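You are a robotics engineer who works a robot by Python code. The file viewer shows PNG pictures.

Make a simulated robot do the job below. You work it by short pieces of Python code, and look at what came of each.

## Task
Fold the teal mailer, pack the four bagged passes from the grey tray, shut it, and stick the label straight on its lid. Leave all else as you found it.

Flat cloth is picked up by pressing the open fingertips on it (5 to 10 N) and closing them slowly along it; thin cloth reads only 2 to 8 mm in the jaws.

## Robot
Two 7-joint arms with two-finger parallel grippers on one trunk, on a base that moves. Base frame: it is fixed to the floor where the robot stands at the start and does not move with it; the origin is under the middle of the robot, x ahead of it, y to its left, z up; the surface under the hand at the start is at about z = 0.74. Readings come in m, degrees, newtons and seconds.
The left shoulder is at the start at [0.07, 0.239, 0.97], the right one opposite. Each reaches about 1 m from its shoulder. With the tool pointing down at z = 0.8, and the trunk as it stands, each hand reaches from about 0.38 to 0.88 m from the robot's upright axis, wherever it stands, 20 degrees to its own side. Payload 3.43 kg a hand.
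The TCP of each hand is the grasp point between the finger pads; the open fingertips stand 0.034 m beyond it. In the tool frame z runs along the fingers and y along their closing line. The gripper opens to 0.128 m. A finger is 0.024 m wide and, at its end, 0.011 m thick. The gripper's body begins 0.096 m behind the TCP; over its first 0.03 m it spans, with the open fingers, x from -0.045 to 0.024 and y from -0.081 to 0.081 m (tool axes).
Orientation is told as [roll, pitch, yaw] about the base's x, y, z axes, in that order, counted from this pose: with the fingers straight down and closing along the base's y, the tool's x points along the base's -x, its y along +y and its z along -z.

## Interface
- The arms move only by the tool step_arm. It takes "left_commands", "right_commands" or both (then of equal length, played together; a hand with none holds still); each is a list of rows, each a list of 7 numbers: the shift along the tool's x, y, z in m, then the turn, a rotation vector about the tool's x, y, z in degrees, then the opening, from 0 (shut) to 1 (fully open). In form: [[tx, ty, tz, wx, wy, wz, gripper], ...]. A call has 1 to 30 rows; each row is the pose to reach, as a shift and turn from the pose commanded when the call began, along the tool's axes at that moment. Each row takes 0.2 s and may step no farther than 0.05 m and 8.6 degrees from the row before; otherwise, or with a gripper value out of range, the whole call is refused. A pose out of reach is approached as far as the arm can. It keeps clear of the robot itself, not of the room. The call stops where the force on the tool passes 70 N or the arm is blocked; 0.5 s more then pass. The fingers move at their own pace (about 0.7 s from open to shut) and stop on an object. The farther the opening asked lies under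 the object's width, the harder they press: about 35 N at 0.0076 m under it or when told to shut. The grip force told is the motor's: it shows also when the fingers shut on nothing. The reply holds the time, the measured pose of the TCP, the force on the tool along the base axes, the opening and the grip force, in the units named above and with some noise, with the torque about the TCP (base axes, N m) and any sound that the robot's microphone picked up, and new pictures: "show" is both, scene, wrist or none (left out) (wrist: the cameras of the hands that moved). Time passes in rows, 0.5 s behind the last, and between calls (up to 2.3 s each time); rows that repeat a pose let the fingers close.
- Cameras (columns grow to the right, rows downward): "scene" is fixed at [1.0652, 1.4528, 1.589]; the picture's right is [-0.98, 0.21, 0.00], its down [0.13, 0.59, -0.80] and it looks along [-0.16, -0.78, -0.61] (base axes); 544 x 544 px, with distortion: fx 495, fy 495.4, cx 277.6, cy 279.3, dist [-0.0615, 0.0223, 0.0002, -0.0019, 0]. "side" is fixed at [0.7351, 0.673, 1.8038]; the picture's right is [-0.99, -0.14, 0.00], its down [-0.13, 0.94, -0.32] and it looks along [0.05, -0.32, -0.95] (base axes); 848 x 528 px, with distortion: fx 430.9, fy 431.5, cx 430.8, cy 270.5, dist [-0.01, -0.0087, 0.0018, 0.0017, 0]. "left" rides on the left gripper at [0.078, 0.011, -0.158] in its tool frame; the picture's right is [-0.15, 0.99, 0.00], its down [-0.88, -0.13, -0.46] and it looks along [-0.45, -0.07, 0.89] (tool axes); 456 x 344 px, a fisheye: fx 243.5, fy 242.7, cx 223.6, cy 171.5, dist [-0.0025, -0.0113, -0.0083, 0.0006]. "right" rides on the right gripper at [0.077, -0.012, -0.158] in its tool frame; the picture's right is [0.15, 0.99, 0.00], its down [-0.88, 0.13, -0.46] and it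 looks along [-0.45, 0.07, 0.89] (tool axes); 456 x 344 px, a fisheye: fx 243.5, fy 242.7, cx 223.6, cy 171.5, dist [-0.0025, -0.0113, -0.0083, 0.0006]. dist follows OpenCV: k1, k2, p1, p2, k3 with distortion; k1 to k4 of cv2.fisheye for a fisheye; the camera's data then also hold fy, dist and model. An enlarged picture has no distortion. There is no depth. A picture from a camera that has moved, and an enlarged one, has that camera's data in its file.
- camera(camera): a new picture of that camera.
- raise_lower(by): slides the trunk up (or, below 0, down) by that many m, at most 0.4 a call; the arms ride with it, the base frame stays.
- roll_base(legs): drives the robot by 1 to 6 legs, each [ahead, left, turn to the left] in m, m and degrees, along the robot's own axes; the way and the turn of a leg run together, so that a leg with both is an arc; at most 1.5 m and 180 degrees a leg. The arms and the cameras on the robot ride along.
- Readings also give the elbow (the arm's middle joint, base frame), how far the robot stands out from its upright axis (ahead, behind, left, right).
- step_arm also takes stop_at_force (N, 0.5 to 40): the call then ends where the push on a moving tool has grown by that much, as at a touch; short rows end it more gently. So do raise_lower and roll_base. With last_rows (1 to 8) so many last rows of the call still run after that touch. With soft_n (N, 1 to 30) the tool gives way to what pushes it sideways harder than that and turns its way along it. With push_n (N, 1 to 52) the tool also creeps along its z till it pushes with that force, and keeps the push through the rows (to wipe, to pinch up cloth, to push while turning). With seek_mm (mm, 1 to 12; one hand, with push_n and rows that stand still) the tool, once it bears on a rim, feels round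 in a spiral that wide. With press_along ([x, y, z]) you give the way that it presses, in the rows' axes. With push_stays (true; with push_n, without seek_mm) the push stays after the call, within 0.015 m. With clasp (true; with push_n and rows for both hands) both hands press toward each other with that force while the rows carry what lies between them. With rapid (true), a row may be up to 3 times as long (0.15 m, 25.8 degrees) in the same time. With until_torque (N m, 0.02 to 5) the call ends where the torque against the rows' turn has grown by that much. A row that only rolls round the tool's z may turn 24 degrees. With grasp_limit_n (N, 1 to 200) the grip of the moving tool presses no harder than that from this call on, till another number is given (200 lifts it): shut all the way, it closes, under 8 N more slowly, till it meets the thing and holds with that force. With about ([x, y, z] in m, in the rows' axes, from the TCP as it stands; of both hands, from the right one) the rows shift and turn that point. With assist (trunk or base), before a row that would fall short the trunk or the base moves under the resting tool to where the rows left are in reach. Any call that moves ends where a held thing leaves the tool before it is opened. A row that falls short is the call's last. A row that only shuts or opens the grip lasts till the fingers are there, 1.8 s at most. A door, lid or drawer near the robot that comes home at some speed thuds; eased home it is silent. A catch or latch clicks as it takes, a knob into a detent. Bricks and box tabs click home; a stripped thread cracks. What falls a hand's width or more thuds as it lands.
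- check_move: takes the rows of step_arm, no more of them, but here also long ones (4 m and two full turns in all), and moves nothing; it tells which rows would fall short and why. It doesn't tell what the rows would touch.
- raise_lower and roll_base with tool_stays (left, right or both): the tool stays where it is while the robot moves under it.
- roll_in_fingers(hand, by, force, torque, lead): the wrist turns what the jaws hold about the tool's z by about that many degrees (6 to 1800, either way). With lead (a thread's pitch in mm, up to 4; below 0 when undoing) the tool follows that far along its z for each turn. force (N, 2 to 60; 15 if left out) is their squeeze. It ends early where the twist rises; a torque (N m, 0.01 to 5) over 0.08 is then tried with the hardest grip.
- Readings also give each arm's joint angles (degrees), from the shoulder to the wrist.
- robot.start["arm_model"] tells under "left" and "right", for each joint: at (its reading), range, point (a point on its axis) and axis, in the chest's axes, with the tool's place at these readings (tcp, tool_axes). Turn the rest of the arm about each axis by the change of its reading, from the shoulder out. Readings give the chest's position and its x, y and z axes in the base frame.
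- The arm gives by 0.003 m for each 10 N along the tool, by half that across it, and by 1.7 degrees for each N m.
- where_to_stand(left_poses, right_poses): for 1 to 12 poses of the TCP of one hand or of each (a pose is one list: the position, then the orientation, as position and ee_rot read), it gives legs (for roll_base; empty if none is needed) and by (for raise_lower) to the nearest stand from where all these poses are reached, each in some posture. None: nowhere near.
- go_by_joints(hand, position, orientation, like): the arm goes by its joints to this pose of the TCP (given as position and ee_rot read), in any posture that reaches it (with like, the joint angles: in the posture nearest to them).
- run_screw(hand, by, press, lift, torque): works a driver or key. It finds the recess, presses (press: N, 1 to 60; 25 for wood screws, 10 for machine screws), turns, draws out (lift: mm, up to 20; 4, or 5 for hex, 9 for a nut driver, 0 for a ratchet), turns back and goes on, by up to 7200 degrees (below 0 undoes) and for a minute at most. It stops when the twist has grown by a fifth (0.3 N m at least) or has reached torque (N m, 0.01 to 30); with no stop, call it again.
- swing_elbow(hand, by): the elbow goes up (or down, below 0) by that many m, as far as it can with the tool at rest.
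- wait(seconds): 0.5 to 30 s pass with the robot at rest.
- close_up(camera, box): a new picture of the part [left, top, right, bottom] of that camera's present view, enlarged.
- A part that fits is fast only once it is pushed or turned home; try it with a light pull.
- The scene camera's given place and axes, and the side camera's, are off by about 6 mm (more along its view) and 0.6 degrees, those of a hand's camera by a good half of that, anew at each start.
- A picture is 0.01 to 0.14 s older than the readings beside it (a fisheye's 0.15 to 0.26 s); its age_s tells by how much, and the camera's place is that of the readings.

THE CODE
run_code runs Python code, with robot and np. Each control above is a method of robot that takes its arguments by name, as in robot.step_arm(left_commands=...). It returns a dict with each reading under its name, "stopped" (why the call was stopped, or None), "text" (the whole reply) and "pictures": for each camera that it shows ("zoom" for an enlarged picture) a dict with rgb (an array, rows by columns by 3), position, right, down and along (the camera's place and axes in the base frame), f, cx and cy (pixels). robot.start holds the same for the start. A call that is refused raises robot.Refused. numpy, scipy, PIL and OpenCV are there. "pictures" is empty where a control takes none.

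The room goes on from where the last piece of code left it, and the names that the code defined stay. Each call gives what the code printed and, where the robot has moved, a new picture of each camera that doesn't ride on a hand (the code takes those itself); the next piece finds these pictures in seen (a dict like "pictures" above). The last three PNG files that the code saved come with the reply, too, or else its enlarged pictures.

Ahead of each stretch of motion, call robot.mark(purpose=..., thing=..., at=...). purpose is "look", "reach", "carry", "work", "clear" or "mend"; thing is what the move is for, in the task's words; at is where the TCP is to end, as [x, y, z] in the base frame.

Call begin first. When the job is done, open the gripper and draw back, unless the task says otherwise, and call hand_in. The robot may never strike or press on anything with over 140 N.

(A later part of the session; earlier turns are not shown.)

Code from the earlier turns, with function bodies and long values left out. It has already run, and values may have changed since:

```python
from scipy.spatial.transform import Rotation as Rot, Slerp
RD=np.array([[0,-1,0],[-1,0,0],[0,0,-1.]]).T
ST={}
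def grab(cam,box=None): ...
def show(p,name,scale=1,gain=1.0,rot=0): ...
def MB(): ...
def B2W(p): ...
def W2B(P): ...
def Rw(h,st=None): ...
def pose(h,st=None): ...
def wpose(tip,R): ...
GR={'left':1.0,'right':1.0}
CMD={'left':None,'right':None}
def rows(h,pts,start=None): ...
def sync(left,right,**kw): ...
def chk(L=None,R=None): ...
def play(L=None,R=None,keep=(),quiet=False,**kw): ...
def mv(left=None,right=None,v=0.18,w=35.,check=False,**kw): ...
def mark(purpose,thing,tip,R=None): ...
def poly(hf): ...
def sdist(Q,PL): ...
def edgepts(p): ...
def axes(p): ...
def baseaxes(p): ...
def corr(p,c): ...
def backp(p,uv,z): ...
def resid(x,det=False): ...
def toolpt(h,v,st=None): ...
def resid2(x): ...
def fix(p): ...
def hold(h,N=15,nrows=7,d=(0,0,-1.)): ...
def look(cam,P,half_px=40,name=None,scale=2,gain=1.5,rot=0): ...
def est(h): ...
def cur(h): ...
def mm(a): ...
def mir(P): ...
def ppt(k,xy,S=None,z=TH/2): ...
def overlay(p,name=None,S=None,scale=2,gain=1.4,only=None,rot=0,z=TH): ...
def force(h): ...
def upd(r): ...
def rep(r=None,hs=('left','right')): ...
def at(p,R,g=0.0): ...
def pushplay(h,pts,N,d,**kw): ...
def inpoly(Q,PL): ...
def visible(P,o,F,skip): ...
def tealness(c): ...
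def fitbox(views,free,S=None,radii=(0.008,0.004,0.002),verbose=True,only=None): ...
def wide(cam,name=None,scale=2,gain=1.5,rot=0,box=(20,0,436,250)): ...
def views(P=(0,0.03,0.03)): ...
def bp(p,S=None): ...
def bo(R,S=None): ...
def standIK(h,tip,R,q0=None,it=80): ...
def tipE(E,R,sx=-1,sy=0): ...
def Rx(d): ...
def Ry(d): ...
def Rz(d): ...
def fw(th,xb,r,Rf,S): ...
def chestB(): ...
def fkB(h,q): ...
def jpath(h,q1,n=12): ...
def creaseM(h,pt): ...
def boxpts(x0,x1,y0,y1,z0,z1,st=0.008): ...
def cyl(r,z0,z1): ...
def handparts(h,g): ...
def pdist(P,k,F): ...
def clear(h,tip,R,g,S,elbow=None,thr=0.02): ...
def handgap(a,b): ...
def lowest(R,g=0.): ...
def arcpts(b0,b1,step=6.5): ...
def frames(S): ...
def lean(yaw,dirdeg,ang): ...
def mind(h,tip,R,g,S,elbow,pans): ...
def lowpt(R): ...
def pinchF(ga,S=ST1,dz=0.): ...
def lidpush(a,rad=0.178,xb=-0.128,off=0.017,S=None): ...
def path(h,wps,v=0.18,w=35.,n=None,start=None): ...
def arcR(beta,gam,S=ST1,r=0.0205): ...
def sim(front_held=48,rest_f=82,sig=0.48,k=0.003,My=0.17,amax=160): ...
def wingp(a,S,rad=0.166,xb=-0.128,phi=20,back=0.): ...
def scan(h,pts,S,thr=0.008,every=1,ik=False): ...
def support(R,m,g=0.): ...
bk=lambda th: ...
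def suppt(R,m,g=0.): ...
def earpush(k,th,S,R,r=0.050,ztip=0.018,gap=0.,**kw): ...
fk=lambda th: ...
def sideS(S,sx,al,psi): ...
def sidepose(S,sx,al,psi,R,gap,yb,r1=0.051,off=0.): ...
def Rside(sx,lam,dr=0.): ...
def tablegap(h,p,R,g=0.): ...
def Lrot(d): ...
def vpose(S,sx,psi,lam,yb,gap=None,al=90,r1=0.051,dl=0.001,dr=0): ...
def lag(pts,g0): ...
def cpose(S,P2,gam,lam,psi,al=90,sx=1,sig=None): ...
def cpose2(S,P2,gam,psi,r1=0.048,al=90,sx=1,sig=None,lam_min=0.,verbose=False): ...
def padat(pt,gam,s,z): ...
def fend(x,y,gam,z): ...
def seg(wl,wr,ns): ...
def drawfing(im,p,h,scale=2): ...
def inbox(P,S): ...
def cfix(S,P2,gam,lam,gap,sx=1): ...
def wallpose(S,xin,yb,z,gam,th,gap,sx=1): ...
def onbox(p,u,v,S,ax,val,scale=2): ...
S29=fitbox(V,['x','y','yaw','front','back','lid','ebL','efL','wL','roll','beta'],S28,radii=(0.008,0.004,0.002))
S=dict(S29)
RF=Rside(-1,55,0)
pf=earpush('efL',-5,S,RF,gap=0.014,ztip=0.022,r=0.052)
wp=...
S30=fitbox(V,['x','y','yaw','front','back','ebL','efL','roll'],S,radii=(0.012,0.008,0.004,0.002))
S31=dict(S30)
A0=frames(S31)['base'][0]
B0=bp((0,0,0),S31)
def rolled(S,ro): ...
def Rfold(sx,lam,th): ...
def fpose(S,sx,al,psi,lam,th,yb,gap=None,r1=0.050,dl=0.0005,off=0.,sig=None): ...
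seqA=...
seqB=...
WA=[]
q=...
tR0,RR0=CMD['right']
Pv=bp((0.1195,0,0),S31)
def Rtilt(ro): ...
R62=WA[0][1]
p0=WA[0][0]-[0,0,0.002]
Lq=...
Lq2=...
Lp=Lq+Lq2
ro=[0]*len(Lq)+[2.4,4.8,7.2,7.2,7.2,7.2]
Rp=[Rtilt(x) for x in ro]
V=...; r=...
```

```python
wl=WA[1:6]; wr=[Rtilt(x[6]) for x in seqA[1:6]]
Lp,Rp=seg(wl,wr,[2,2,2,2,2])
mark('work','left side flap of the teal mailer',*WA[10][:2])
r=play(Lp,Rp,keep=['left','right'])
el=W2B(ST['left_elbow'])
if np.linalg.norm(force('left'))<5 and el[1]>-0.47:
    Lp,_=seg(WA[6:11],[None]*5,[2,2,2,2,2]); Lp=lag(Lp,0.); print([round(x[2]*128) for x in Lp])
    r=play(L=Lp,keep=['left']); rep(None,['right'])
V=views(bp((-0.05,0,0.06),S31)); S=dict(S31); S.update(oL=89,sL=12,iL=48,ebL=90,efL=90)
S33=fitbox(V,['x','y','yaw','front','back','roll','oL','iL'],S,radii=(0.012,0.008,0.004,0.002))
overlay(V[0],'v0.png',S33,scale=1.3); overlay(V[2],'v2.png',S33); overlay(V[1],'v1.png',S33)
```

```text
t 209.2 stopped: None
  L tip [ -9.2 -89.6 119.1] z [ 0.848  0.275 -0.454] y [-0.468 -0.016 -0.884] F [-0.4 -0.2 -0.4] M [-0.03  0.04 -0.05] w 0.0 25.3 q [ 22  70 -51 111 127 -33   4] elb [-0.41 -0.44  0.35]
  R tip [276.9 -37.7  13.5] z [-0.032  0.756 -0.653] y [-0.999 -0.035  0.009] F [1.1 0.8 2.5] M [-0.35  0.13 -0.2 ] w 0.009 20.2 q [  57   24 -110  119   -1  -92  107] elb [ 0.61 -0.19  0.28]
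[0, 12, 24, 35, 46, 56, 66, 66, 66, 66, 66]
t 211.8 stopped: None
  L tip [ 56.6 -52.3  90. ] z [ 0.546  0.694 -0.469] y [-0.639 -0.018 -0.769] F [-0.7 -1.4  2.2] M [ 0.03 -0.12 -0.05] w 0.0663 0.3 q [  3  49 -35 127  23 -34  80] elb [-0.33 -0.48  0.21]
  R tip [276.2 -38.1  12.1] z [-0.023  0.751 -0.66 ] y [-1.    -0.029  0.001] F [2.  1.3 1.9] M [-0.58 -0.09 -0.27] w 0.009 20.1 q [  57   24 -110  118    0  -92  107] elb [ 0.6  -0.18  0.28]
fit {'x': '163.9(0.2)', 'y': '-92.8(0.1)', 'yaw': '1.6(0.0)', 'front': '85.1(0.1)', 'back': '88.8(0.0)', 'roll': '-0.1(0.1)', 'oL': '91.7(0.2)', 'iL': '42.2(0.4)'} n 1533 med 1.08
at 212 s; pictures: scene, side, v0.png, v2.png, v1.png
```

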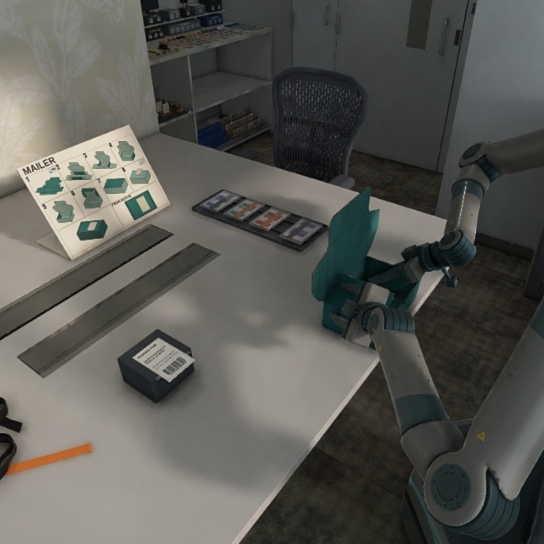

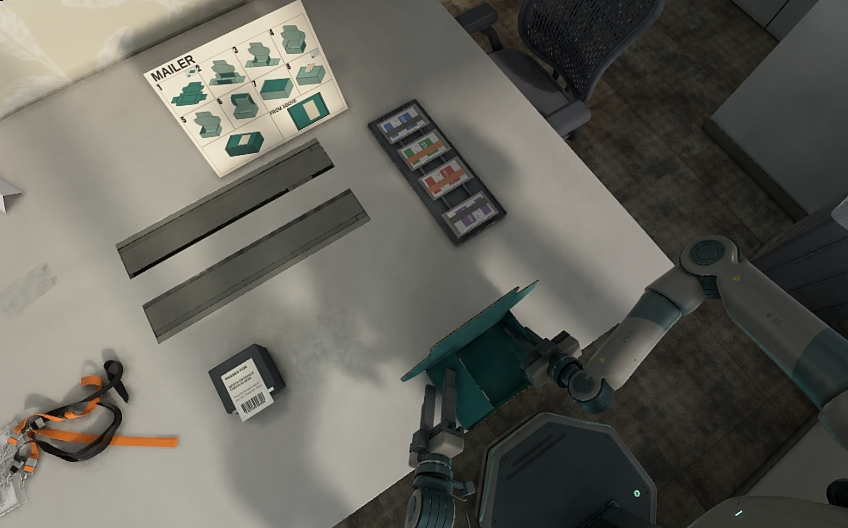

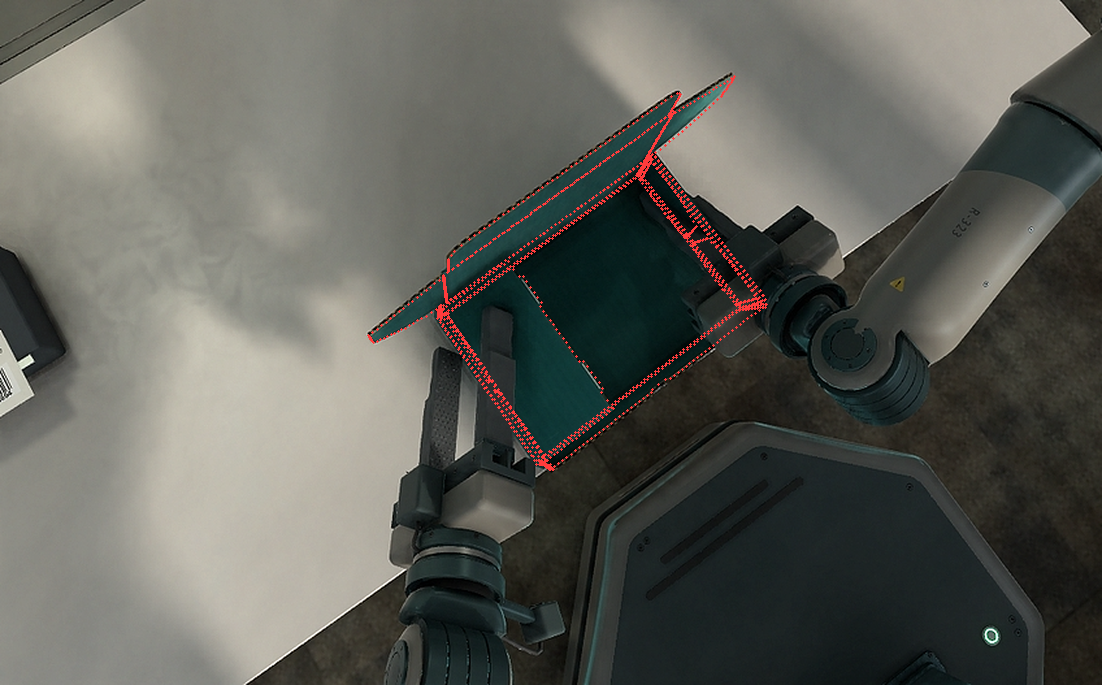

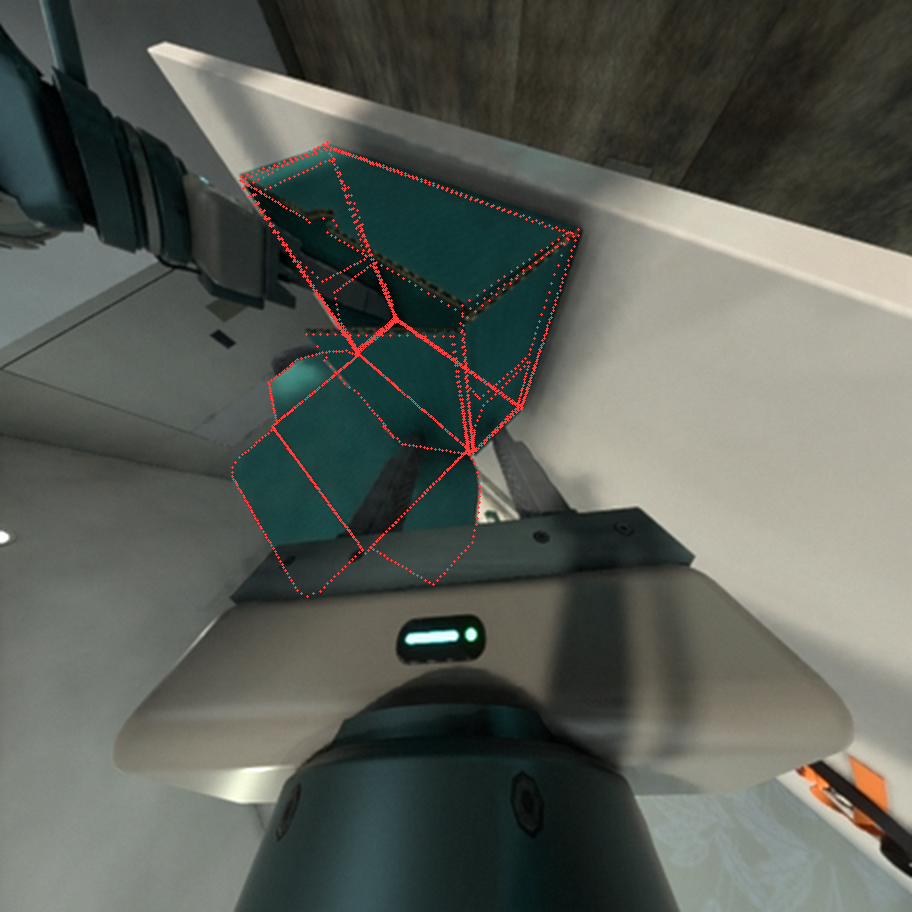

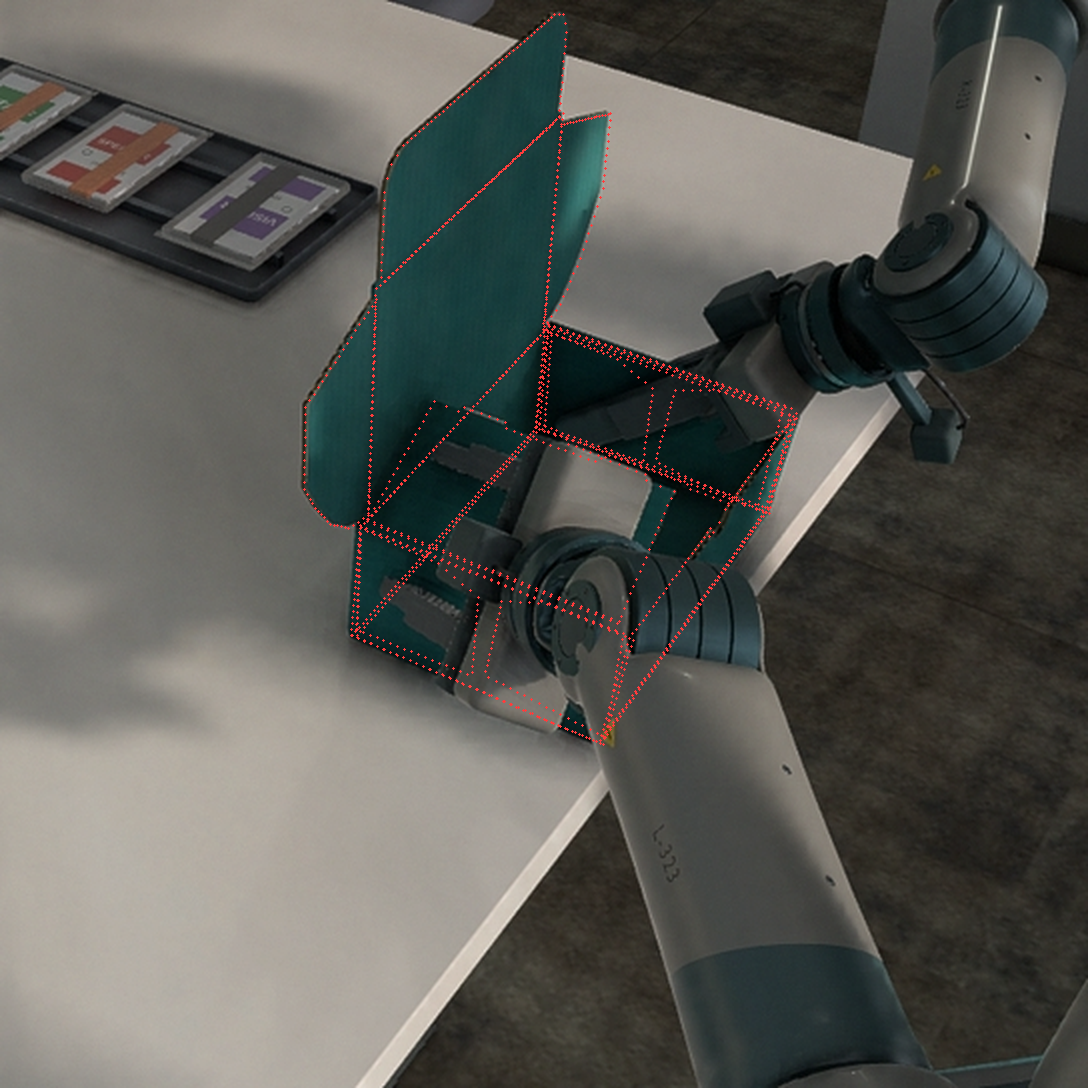

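```python
r=upd(robot.swing_elbow(hand='left',by=0.10)); rep(r,['left'])
S34=dict(S31); S34.update(x=0.1634,y=-0.0935,yaw=1.8); A0=frames(S34)['base'][0]; B0=bp((0,0,0),S34)
print(CMD['left'][0],pose('left')[0])
WB=[fpose(S34,-1,al,psi,lam,th,yb,gap)[0] for (al,psi,lam,th,yb,gap,ro) in seqB]
Lp,_=seg(WB[:5],[None]*5,[2,2,2,2,2]); Lp=lag(Lp,GR['left']); print([round(x[2]*128) for x in Lp]); r=chk(Lp)
q=None
for w_ in WB: q,e,er,el=standIK('left',*w_[:2],q); print(q,el)
```

```text
t 213.6 stopped: None
  L tip [ 56.9 -52.8  89.9] z [ 0.545  0.695 -0.469] y [-0.639 -0.019 -0.769] F [-0.5  0.8  1.3] M [ 0.04 -0.12  0.  ] w 0.0665 0.5 q [ 32  61 -75 127 -10 -31 127] elb [-0.38 -0.39  0.31]
[ 0.0567 -0.0517  0.0894] [ 0.0569 -0.0528  0.0899]
[66, 66, 66, 66, 63, 63, 57, 53, 49, 45, 41]
check: every row is in reach
[ 24.  55. -66. 129.  -5. -43. 112.] [-0.35 -0.4   0.27]
[ 21.  50. -62. 130.  -6. -55. 100.] [-0.33 -0.4   0.24]
[ 19.  45. -60. 130.  -8. -64.  91.] [-0.3  -0.4   0.21]
[ 18.  42. -59. 130.  -9. -71.  82.] [-0.28 -0.4   0.19]
[ 18.  38. -58. 129. -11. -78.  74.] [-0.26 -0.4   0.17]
[ 16.  35. -56. 128. -13. -80.  68.] [-0.24 -0.41  0.16]
[ 13.  33. -53. 127. -15. -81.  63.] [-0.23 -0.42  0.15]
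at 214 s; pictures: scene, side
```

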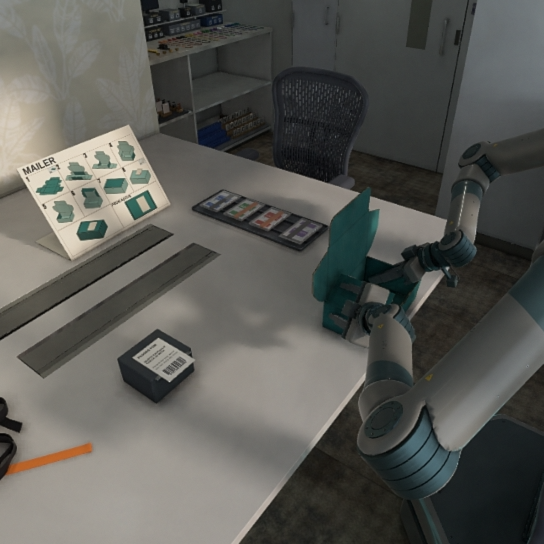

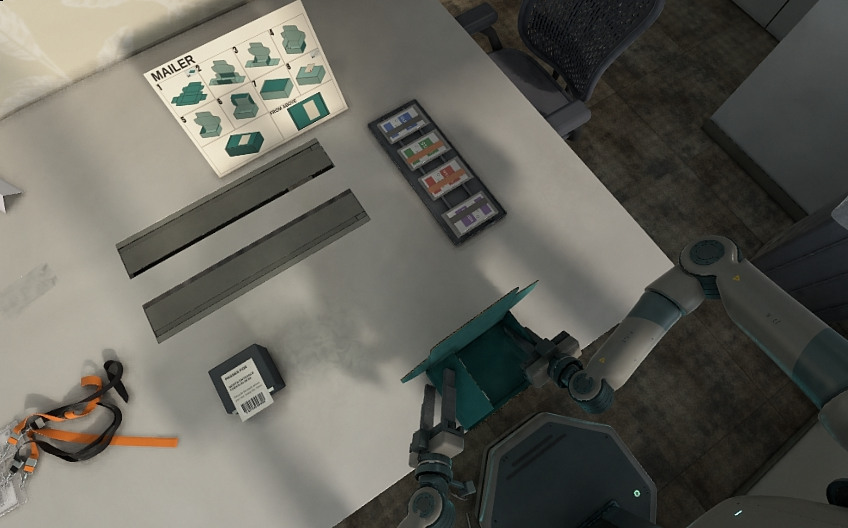

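```python
mark('work','left inner wall of the teal mailer',*WB[-1][:2])
Lp,_=seg(WB[:4],[None]*4,[2,2,2,2]); Lp=lag(Lp,GR['left'])
r=play(L=Lp,keep=['left'])
if np.linalg.norm(force('left'))<9 and ST['left_gripper_force']<10 and not r['stopped']:
    tW=bp((-0.1145,0.055,0.031),S34); RW=Rfold(-1,0,52)
    w_last=(bp((-0.1095,0.055,0.034),S34),RW,0.021/0.128)
    Lp,_=seg(WB[4:6]+[w_last],[None]*3,[2,2,3]); Lp=lag(Lp,GR['left'])
    r=play(L=Lp,keep=['left'])
    if np.linalg.norm(force('left'))<12 and not r['stopped']:
        r=play(L=[((tW+w_last[0])/2,RW,0.),(tW,RW,0.),(tW,RW,0.),(tW,RW,0.)],keep=['left'],grasp_limit_n=20)
rep(None,['right'])
V=views(bp((-0.05,0,0.06),S34)); S=dict(S34); S.update(oL=89,sL=50,iL=128,ebL=90,efL=90)
S35=fitbox(V,['x','y','yaw','front','back','oL'],S,radii=(0.006,0.004,0.002)); print(inbox(pose('left')[0],S35))
pz=look('left',bp((-0.11,-0.07,0.07),S35),50,'c.png',gain=2.5); overlay(V[0],'v0.png',S35,scale=1.3); look('side',bp((-0.11,0,0.02),S35),30,'a.png',scale=1.3,gain=3)
```

```text
t 216.0 stopped: None
  L tip [ 62.6 -44.3  64.9] z [ 0.152  0.789 -0.596] y [-0.963 -0.017 -0.269] F [-0.9  0.5  2.9] M [ 0.06 -0.02  0.03] w 0.0496 1.9 q [ 39  47 -85 131 -10 -75 100] elb [-0.31 -0.32  0.26]
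t 218.5 stopped: None
  L tip [ 54.9 -43.9  37.9] z [-0.011  0.791 -0.611] y [-1.    -0.02  -0.009] F [-0.7  1.   8.7] M [ 0.03 -0.33  0.04] w 0.0245 15.2 q [ 40  41 -89 128 -12 -87  91] elb [-0.28 -0.3   0.25]
t 219.4 stopped: None
  L tip [ 52.9 -43.9  38. ] z [-0.004  0.795 -0.607] y [-1.    -0.017 -0.016] F [ 6.6 -2.7 13.8] M [ 0.28 -0.41  0.04] w 0.0235 17.4 q [ 40  42 -89 127 -12 -86  92] elb [-0.28 -0.3   0.24]
  R tip [276.5 -37.9  12.7] z [-0.029  0.75  -0.661] y [-0.999 -0.035  0.003] F [-1.2  0.8 -1.8] M [-0.66 -0.12 -0.11] w 0.009 19.9 q [  57   24 -110  118    0  -92  107] elb [ 0.61 -0.19  0.28]
fit {'x': '164.1(0.1)', 'y': '-93.9(0.1)', 'yaw': '2.0(0.0)', 'front': '85.6(0.2)', 'back': '88.5(0.0)', 'oL': '89.4(0.3)'} n 1108 med 0.88
[-109.4   53.9   38. ]
at 219 s; pictures: scene, side, c.png, v0.png, a.png
```

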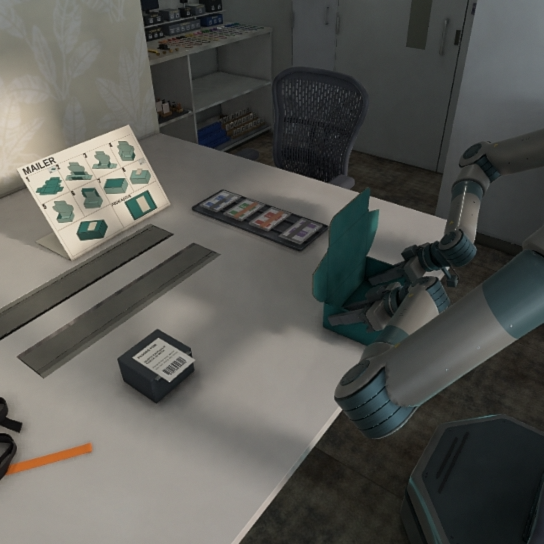

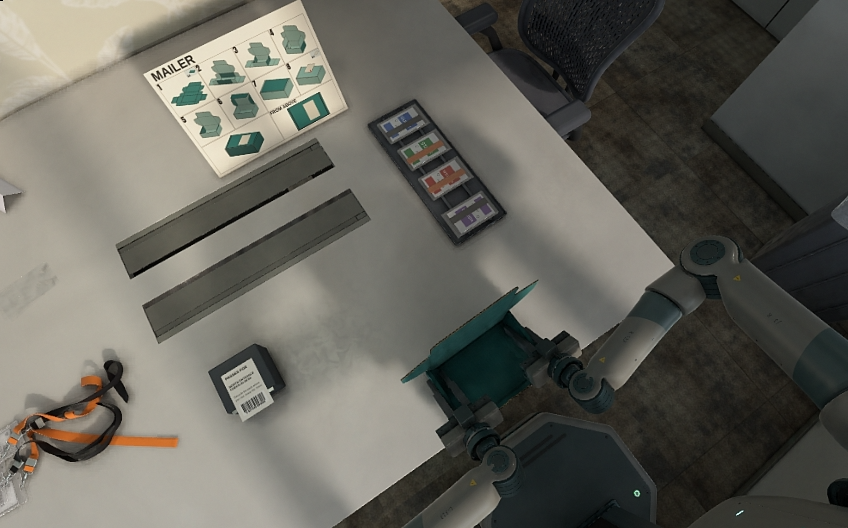

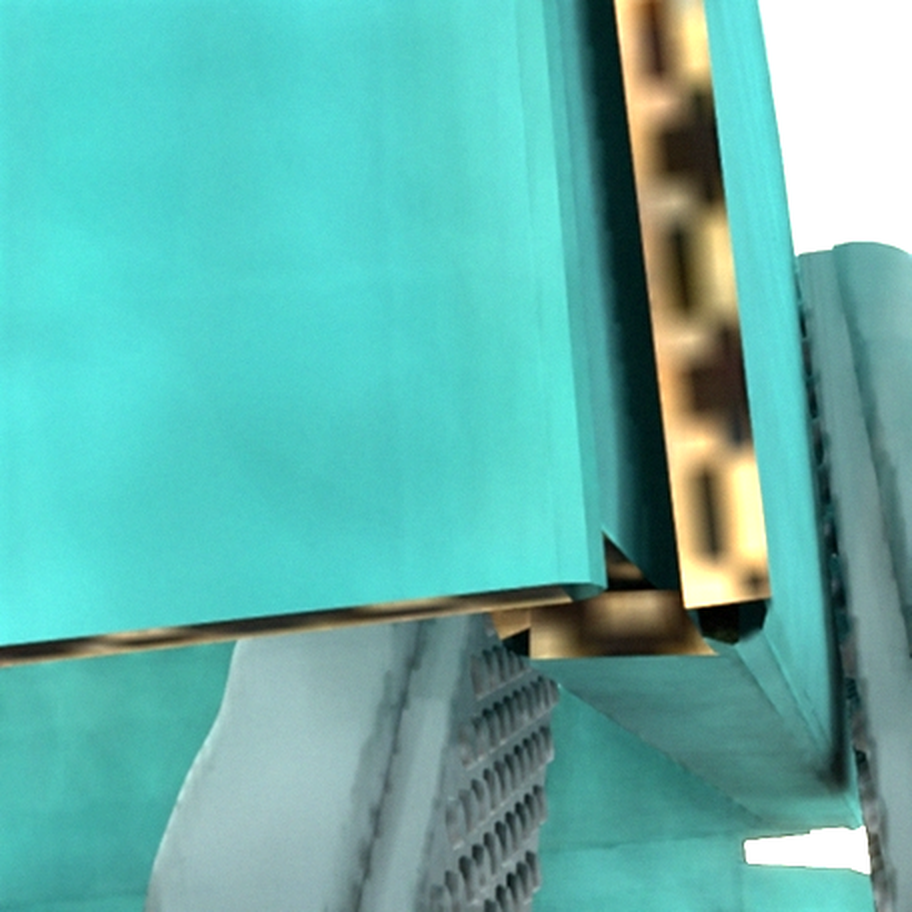

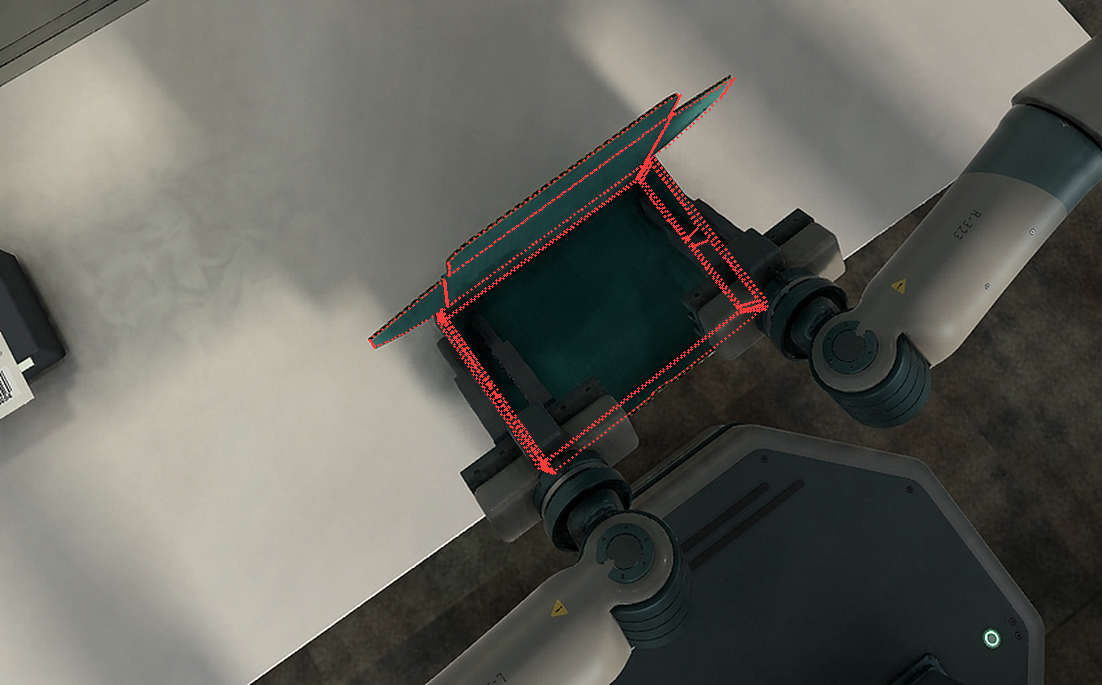

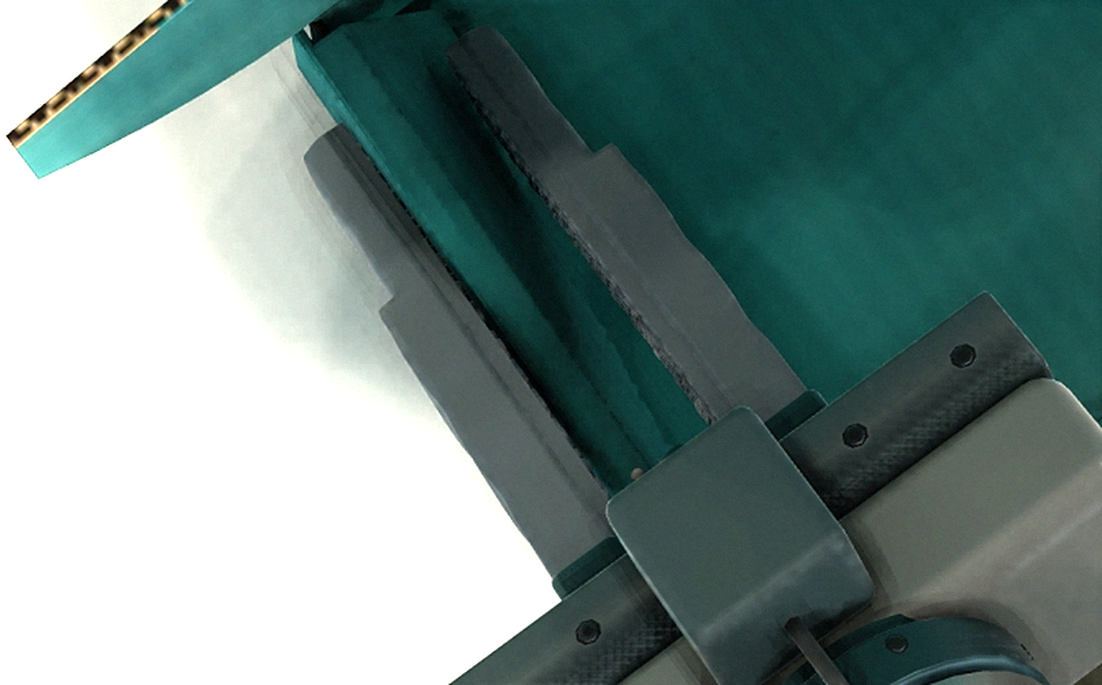

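```python
S36=dict(S34); S36.update(x=0.1638,y=-0.0939,yaw=2.0); A0=frames(S36)['base'][0]; RW=Rfold(-1,0,52)
def inpose(xin,z,gap,y=0.055): return (bp((xin-gap/2,y,z),S36),RW,gap/0.128)
Lp=[inpose(-0.0975,0.037,0.034),inpose(-0.0975,0.039,0.034)]+[inpose(-0.0975-0.0028*i,0.039+0.0009*i,0.034) for i in range(1,7)]
r=play(L=Lp,keep=['left'],grasp_limit_n=20); rep(None,['right'])
V=views(bp((-0.05,0,0.06),S36))
S35=fitbox(V,['x','y','yaw','front','back','oL'],S35,radii=(0.006,0.004,0.002)); print(inbox(pose('left')[0]-pose('left')[1][:,1]*ST['left_grip_width']/2,S35))
pz=look('left',bp((-0.11,-0.07,0.07),S35),50,'c.png',gain=2.5); look('side',bp((-0.11,0,0.02),S35),30,'a.png',scale=1.3,gain=3)
```

```text
t 221.4 stopped: None
  L tip [ 39.1 -45.4  43.4] z [ 0.008  0.782 -0.624] y [-1.    -0.004 -0.017] F [16.1  0.  -1.7] M [-0.07 -0.42 -0.34] w 0.0367 8.1 q [ 41  44 -89 129 -10 -85  91] elb [-0.29 -0.31  0.26]
  R tip [268.3 -38.   15.8] z [-0.054  0.761 -0.646] y [-0.998 -0.05   0.025] F [-16.2   0.2   1.4] M [0.02 0.42 0.04] w 0.009 20.6 q [  57   24 -110  119   -2  -91  107] elb [ 0.61 -0.19  0.28]
fit {'x': '160.4(0.1)', 'y': '-94.7(0.1)', 'yaw': '2.1(0.1)', 'front': '84.6(0.3)', 'back': '88.6(0.1)', 'oL': '93.9(0.2)'} n 1030 med 1.31
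[-101.1   53.    43.7]
at 221 s; pictures: scene, side, c.png, a.png
```

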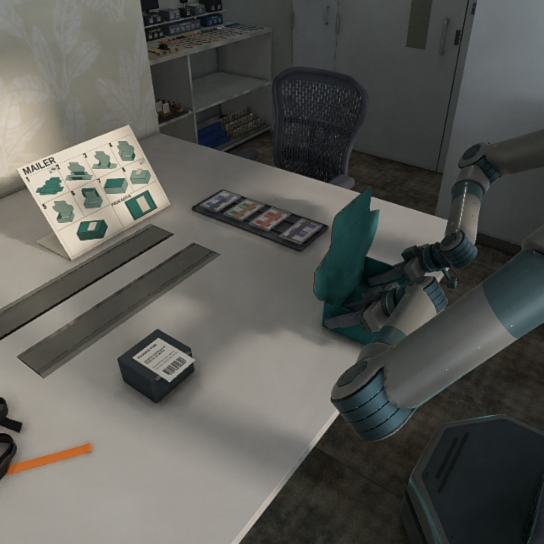

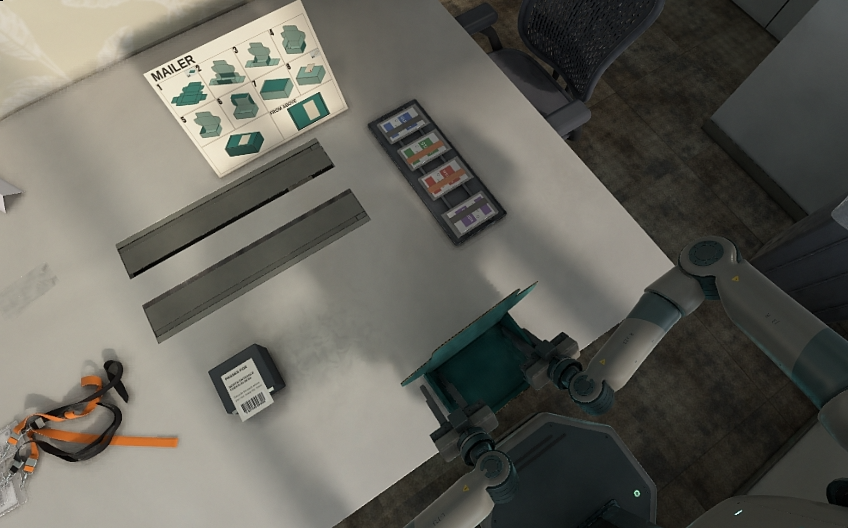

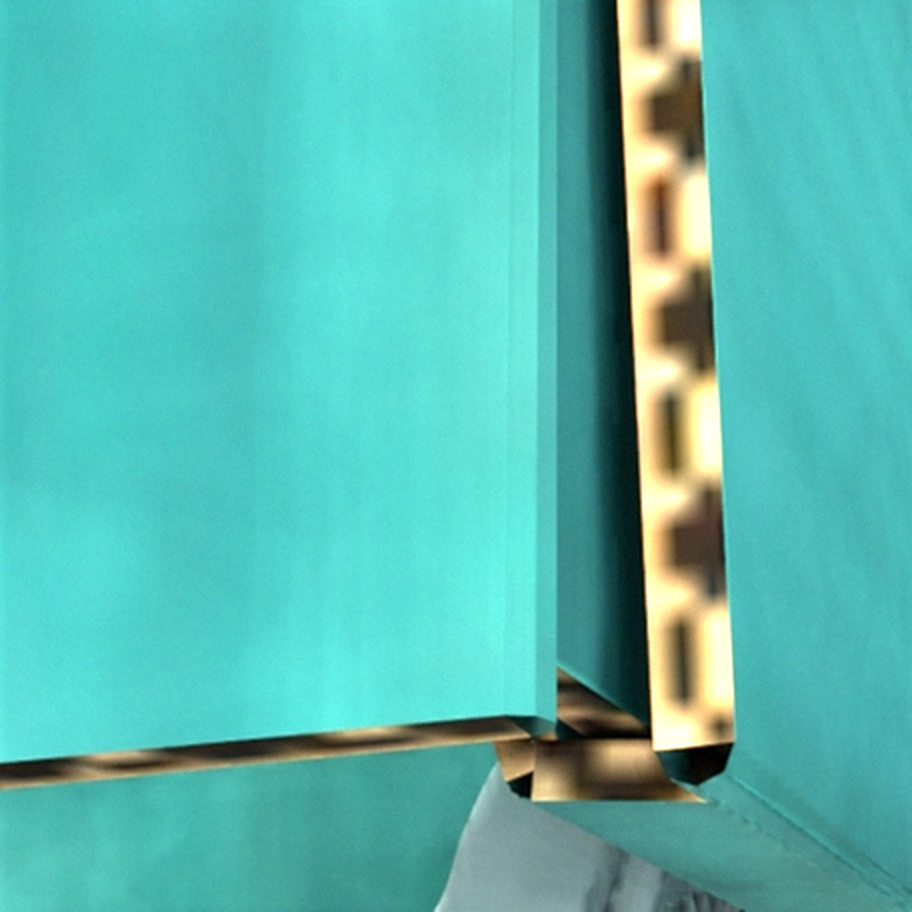

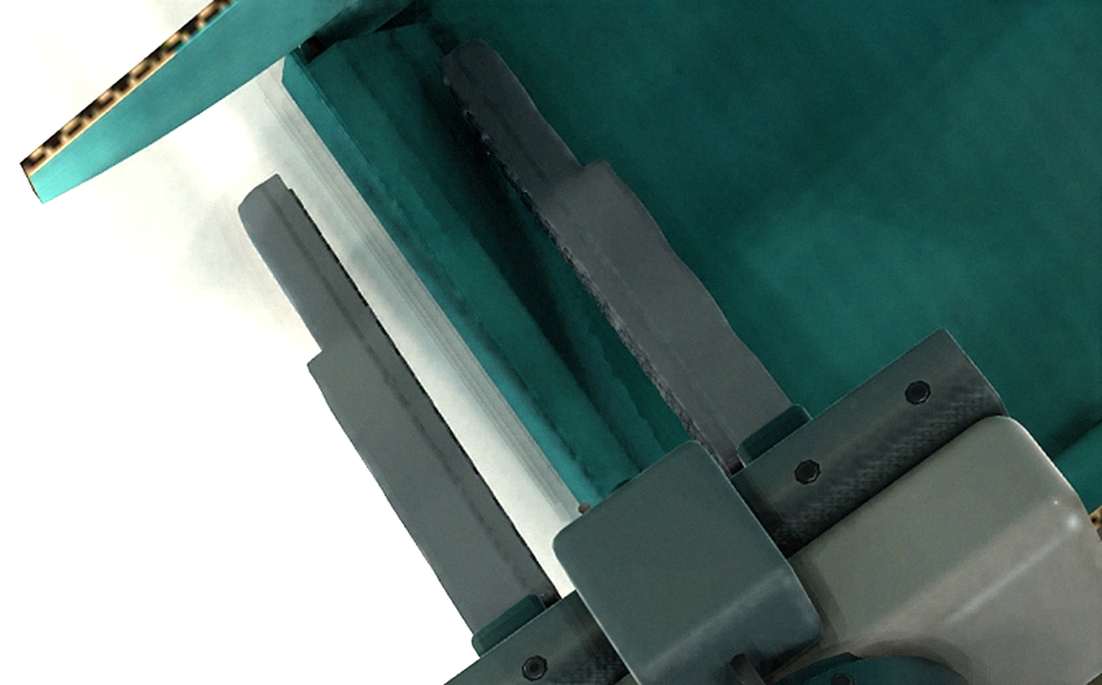

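```python
RW2=Rfold(-1,0,34)
def inpose(xin,z,gap,y=0.050,R=None): return (bp((xin-gap/2,y,z),S36),RW2 if R is None else R,gap/0.128)
wl=[inpose(-0.096,0.040,0.042,0.052,Rfold(-1,0,48)),inpose(-0.0905,0.016,0.042,0.030)]
Lp,_=seg(wl,[None]*2,[3,4]); 
S=dict(S36); S.update(oL=89,sL=85,iL=78,ebL=90,efL=90); scan('left',Lp,S,thr=0.01)
r=play(L=Lp,keep=['left']); rep(None,['right'])
look('side',bp((-0.10,0,0.02),S36),30,'a.png',scale=1.3,gain=5)
if np.linalg.norm(force('left'))<8:
    Lp=[inpose(-0.0905-0.004*i,0.016+0.0004*i,0.042,0.030) for i in range(1,10)]
    r=play(L=Lp,keep=['left'],stop_at_force=28); rep(None,['right'])
V=views(bp((-0.05,0,0.06),S36))
S35=fitbox(V,['x','y','yaw','front','back'],S35,radii=(0.008,0.004,0.002)); print(inbox(pose('left')[0]-pose('left')[1][:,1]*ST['left_grip_width']/2,S35))
pz=look('left',bp((-0.11,-0.07,0.07),S35),50,'c.png',gain=2.5); look('side',bp((-0.11,0,0.02),S35),30,'b.png',scale=1.3,gain=5)
```

```text
0 [ 35. -44.  43.] 0.29  ['finger-efL 8', 'finger-ebL 4', 'finger-oL 8', 'finger-sL 3', 'finger-iL -1']
1 [ 40. -45.  41.] 0.31  ['finger-sL 9', 'finger-iL -1']
2 [ 45. -46.  40.] 0.33  ['finger-iL -1']
3 [ 47. -51.  34.] 0.33  ['finger-iL -1']
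4 [ 48. -57.  28.] 0.33  ['finger-iL -1']
5 [ 50. -62.  22.] 0.33  ['finger-iL -1']
6 [ 51. -68.  16.] 0.33  ['finger-base 6', 'finger-iL -1', 'finger-table 9']
t 223.2 stopped: None
  L tip [ 52.3 -69.9  15.7] z [-0.014  0.553 -0.833] y [-1.    -0.023  0.001] F [ 1.6 -0.1  1.1] M [ 0.02 -0.05  0.05] w 0.0427 0.6 q [ 44  41 -85 128  14 -88  87] elb [-0.28 -0.28  0.27]
  R tip [276.3 -38.1  13.2] z [-0.033  0.754 -0.656] y [-0.999 -0.04   0.003] F [-1.4 -1.   1.7] M [-0.36 -0.03  0.13] w 0.009 19.9 q [  57   24 -110  119   -1  -92  107] elb [ 0.61 -0.18  0.28]
t 225.5 stopped: None
  L tip [ 22.6 -70.2  19.9] z [-0.001  0.555 -0.832] y [-1.    -0.017 -0.01 ] F [19.1  0.3 -1.4] M [0.1  0.06 0.3 ] w 0.0451 9.7 q [ 45  46 -85 129  14 -84  86] elb [-0.3  -0.29  0.28]
  R tip [269.  -39.6  13.4] z [-0.032  0.76  -0.649] y [-0.999 -0.035  0.008] F [-19.8  -1.2   0.9] M [-0.16 -0.19 -0.51] w 0.009 20.2 q [  57   23 -110  118   -1  -93  107] elb [ 0.6  -0.19  0.28]
fit {'x': '158.4(0.1)', 'y': '-94.6(0.1)', 'yaw': '2.0(0.0)', 'front': '85.1(0.1)', 'back': '89.1(0.0)'} n 1304 med 1.16
[-112.4   28.6   20.1]
at 226 s; pictures: scene, side, a.png, c.png, b.png
```

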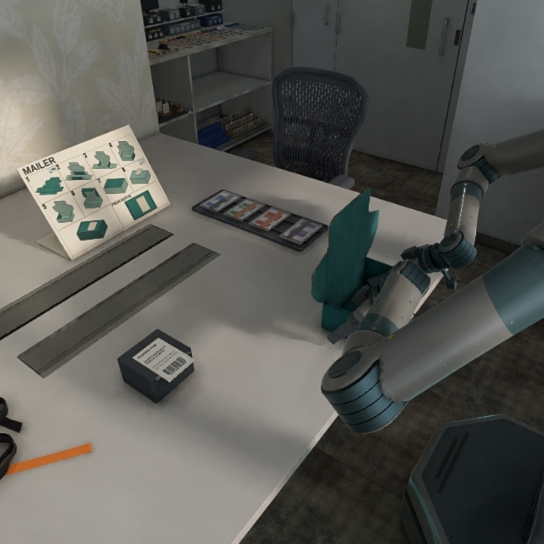

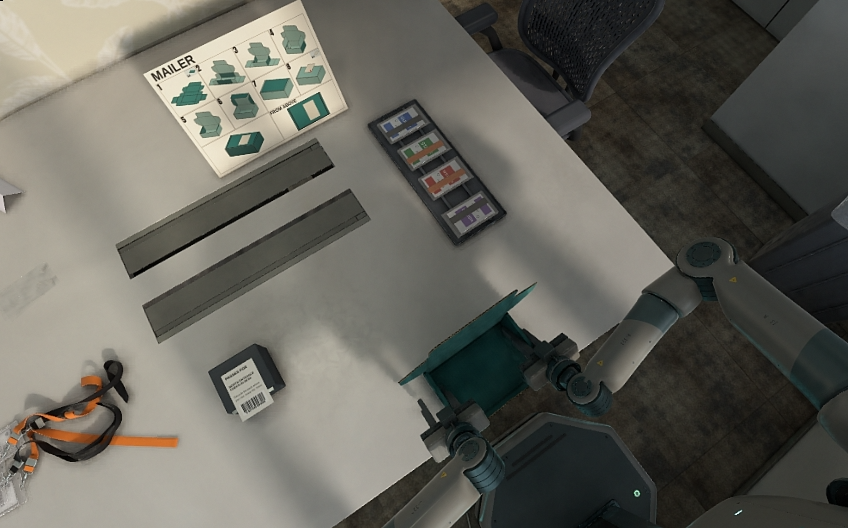

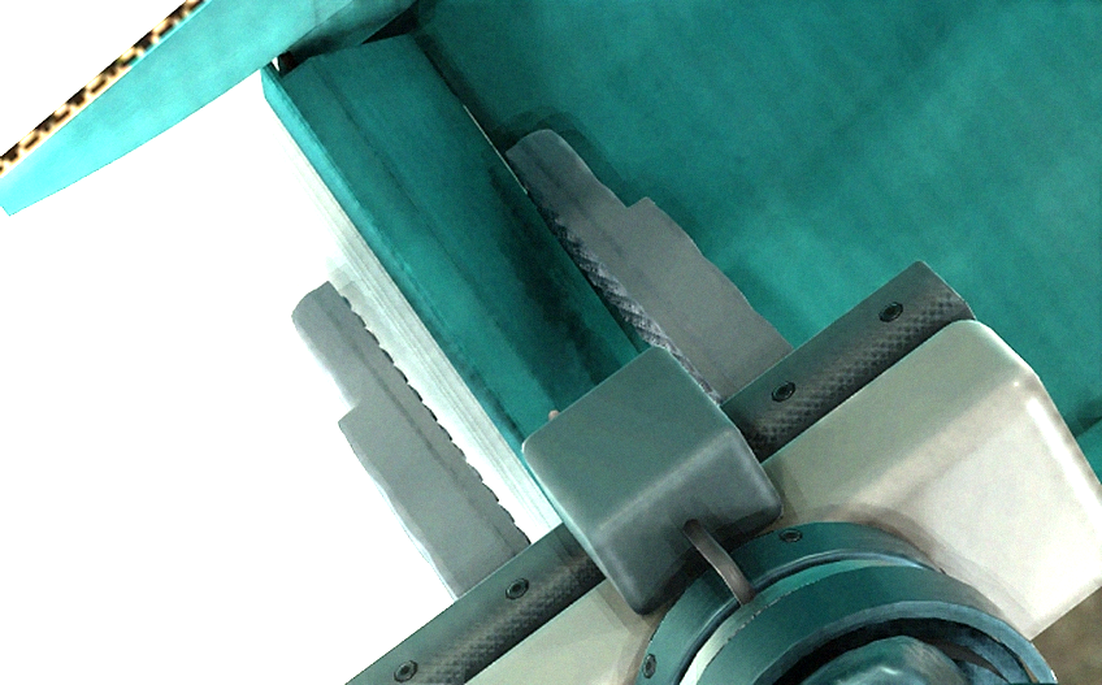

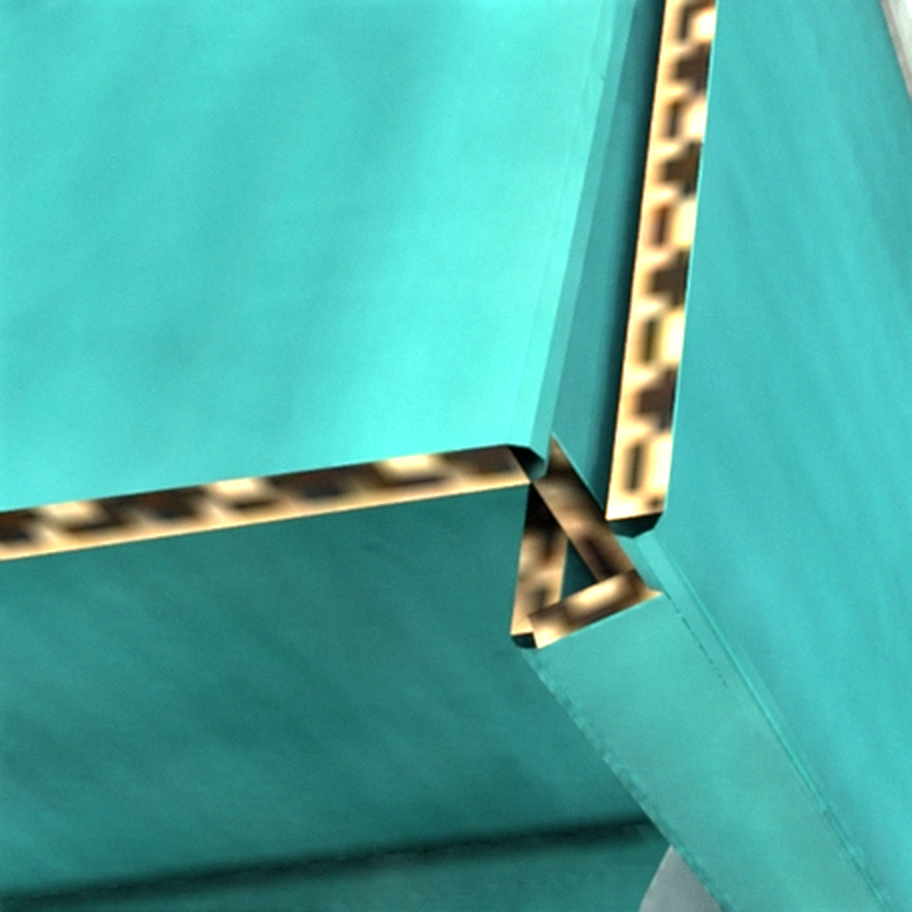

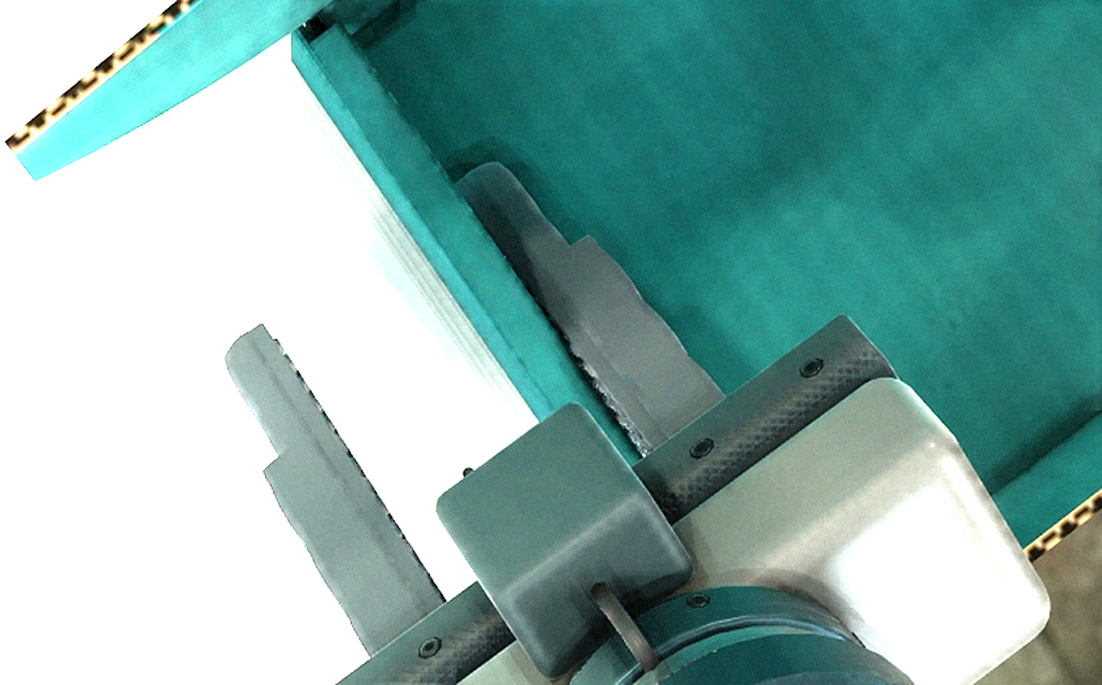

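```python
wl=[inpose(-0.1125,0.021,0.034,0.032),inpose(-0.1122,0.028,0.018,0.055,RW)]
Lp,_=seg(wl,[None]*2,[2,4]); Lp=lag(Lp,GR['left'])[:-1]
tW=bp((-0.1153,0.055,0.028),S36)
Lp+=[(tW,RW,0.),(tW,RW,0.),(tW,RW,0.)]
mark('work','tabs of the left side wall',tW-[0,0,0.012],RW)
r=play(L=Lp,keep=['left'],grasp_limit_n=12); rep(None,['right'])
if not r['stopped']:
    Lp=[(tW+[0,0,-0.003*i],RW,0.) for i in range(1,10)]
    r=play(L=Lp,keep=['left'],stop_at_force=36); rep(None,['right'])
pz=look('left',bp((-0.11,-0.07,0.07),S36),50,'c.png',gain=2.5); look('side',bp((-0.11,0,0.02),S36),30,'b.png',scale=1.3,gain=5)
```

```text
t 227.9 stopped: None
  L tip [ 47.5 -44.9  25.9] z [-0.021  0.785 -0.62 ] y [-1.    -0.026  0.001] F [-0.1  0.6  0. ] M [-0.02 -0.01  0.03] w 0.0138 0.2 q [ 39  42 -89 126 -12 -86  91] elb [-0.28 -0.31  0.24]
  R tip [275.4 -38.7  12.9] z [-0.028  0.756 -0.653] y [-0.999 -0.036  0.002] F [-1.   0.4  2.3] M [-0.34 -0.08 -0.1 ] w 0.009 20.1 q [  57   24 -110  119   -1  -92  107] elb [ 0.6  -0.18  0.28]
t 230.0 stopped: None
  > heard: click, click
  L tip [ 47.  -47.6  12.4] z [-0.024  0.755 -0.655] y [-1.    -0.028  0.005] F [-4.7 -2.1 32.9] M [-2.02  0.07  0.39] w 0.0095 11.2 q [ 39  41 -89 124  -9 -85  91] elb [-0.28 -0.3   0.24]
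  R tip [277.3 -39.7  13. ] z [-0.023  0.751 -0.66 ] y [-1.    -0.029  0.001] F [ 2.5 -0.1  0.4] M [-0.49 -0.13 -0.23] w 0.009 19.5 q [  57   24 -110  118    0  -92  107] elb [ 0.6  -0.18  0.28]
at 230 s; pictures: scene, side, c.png, b.png
```

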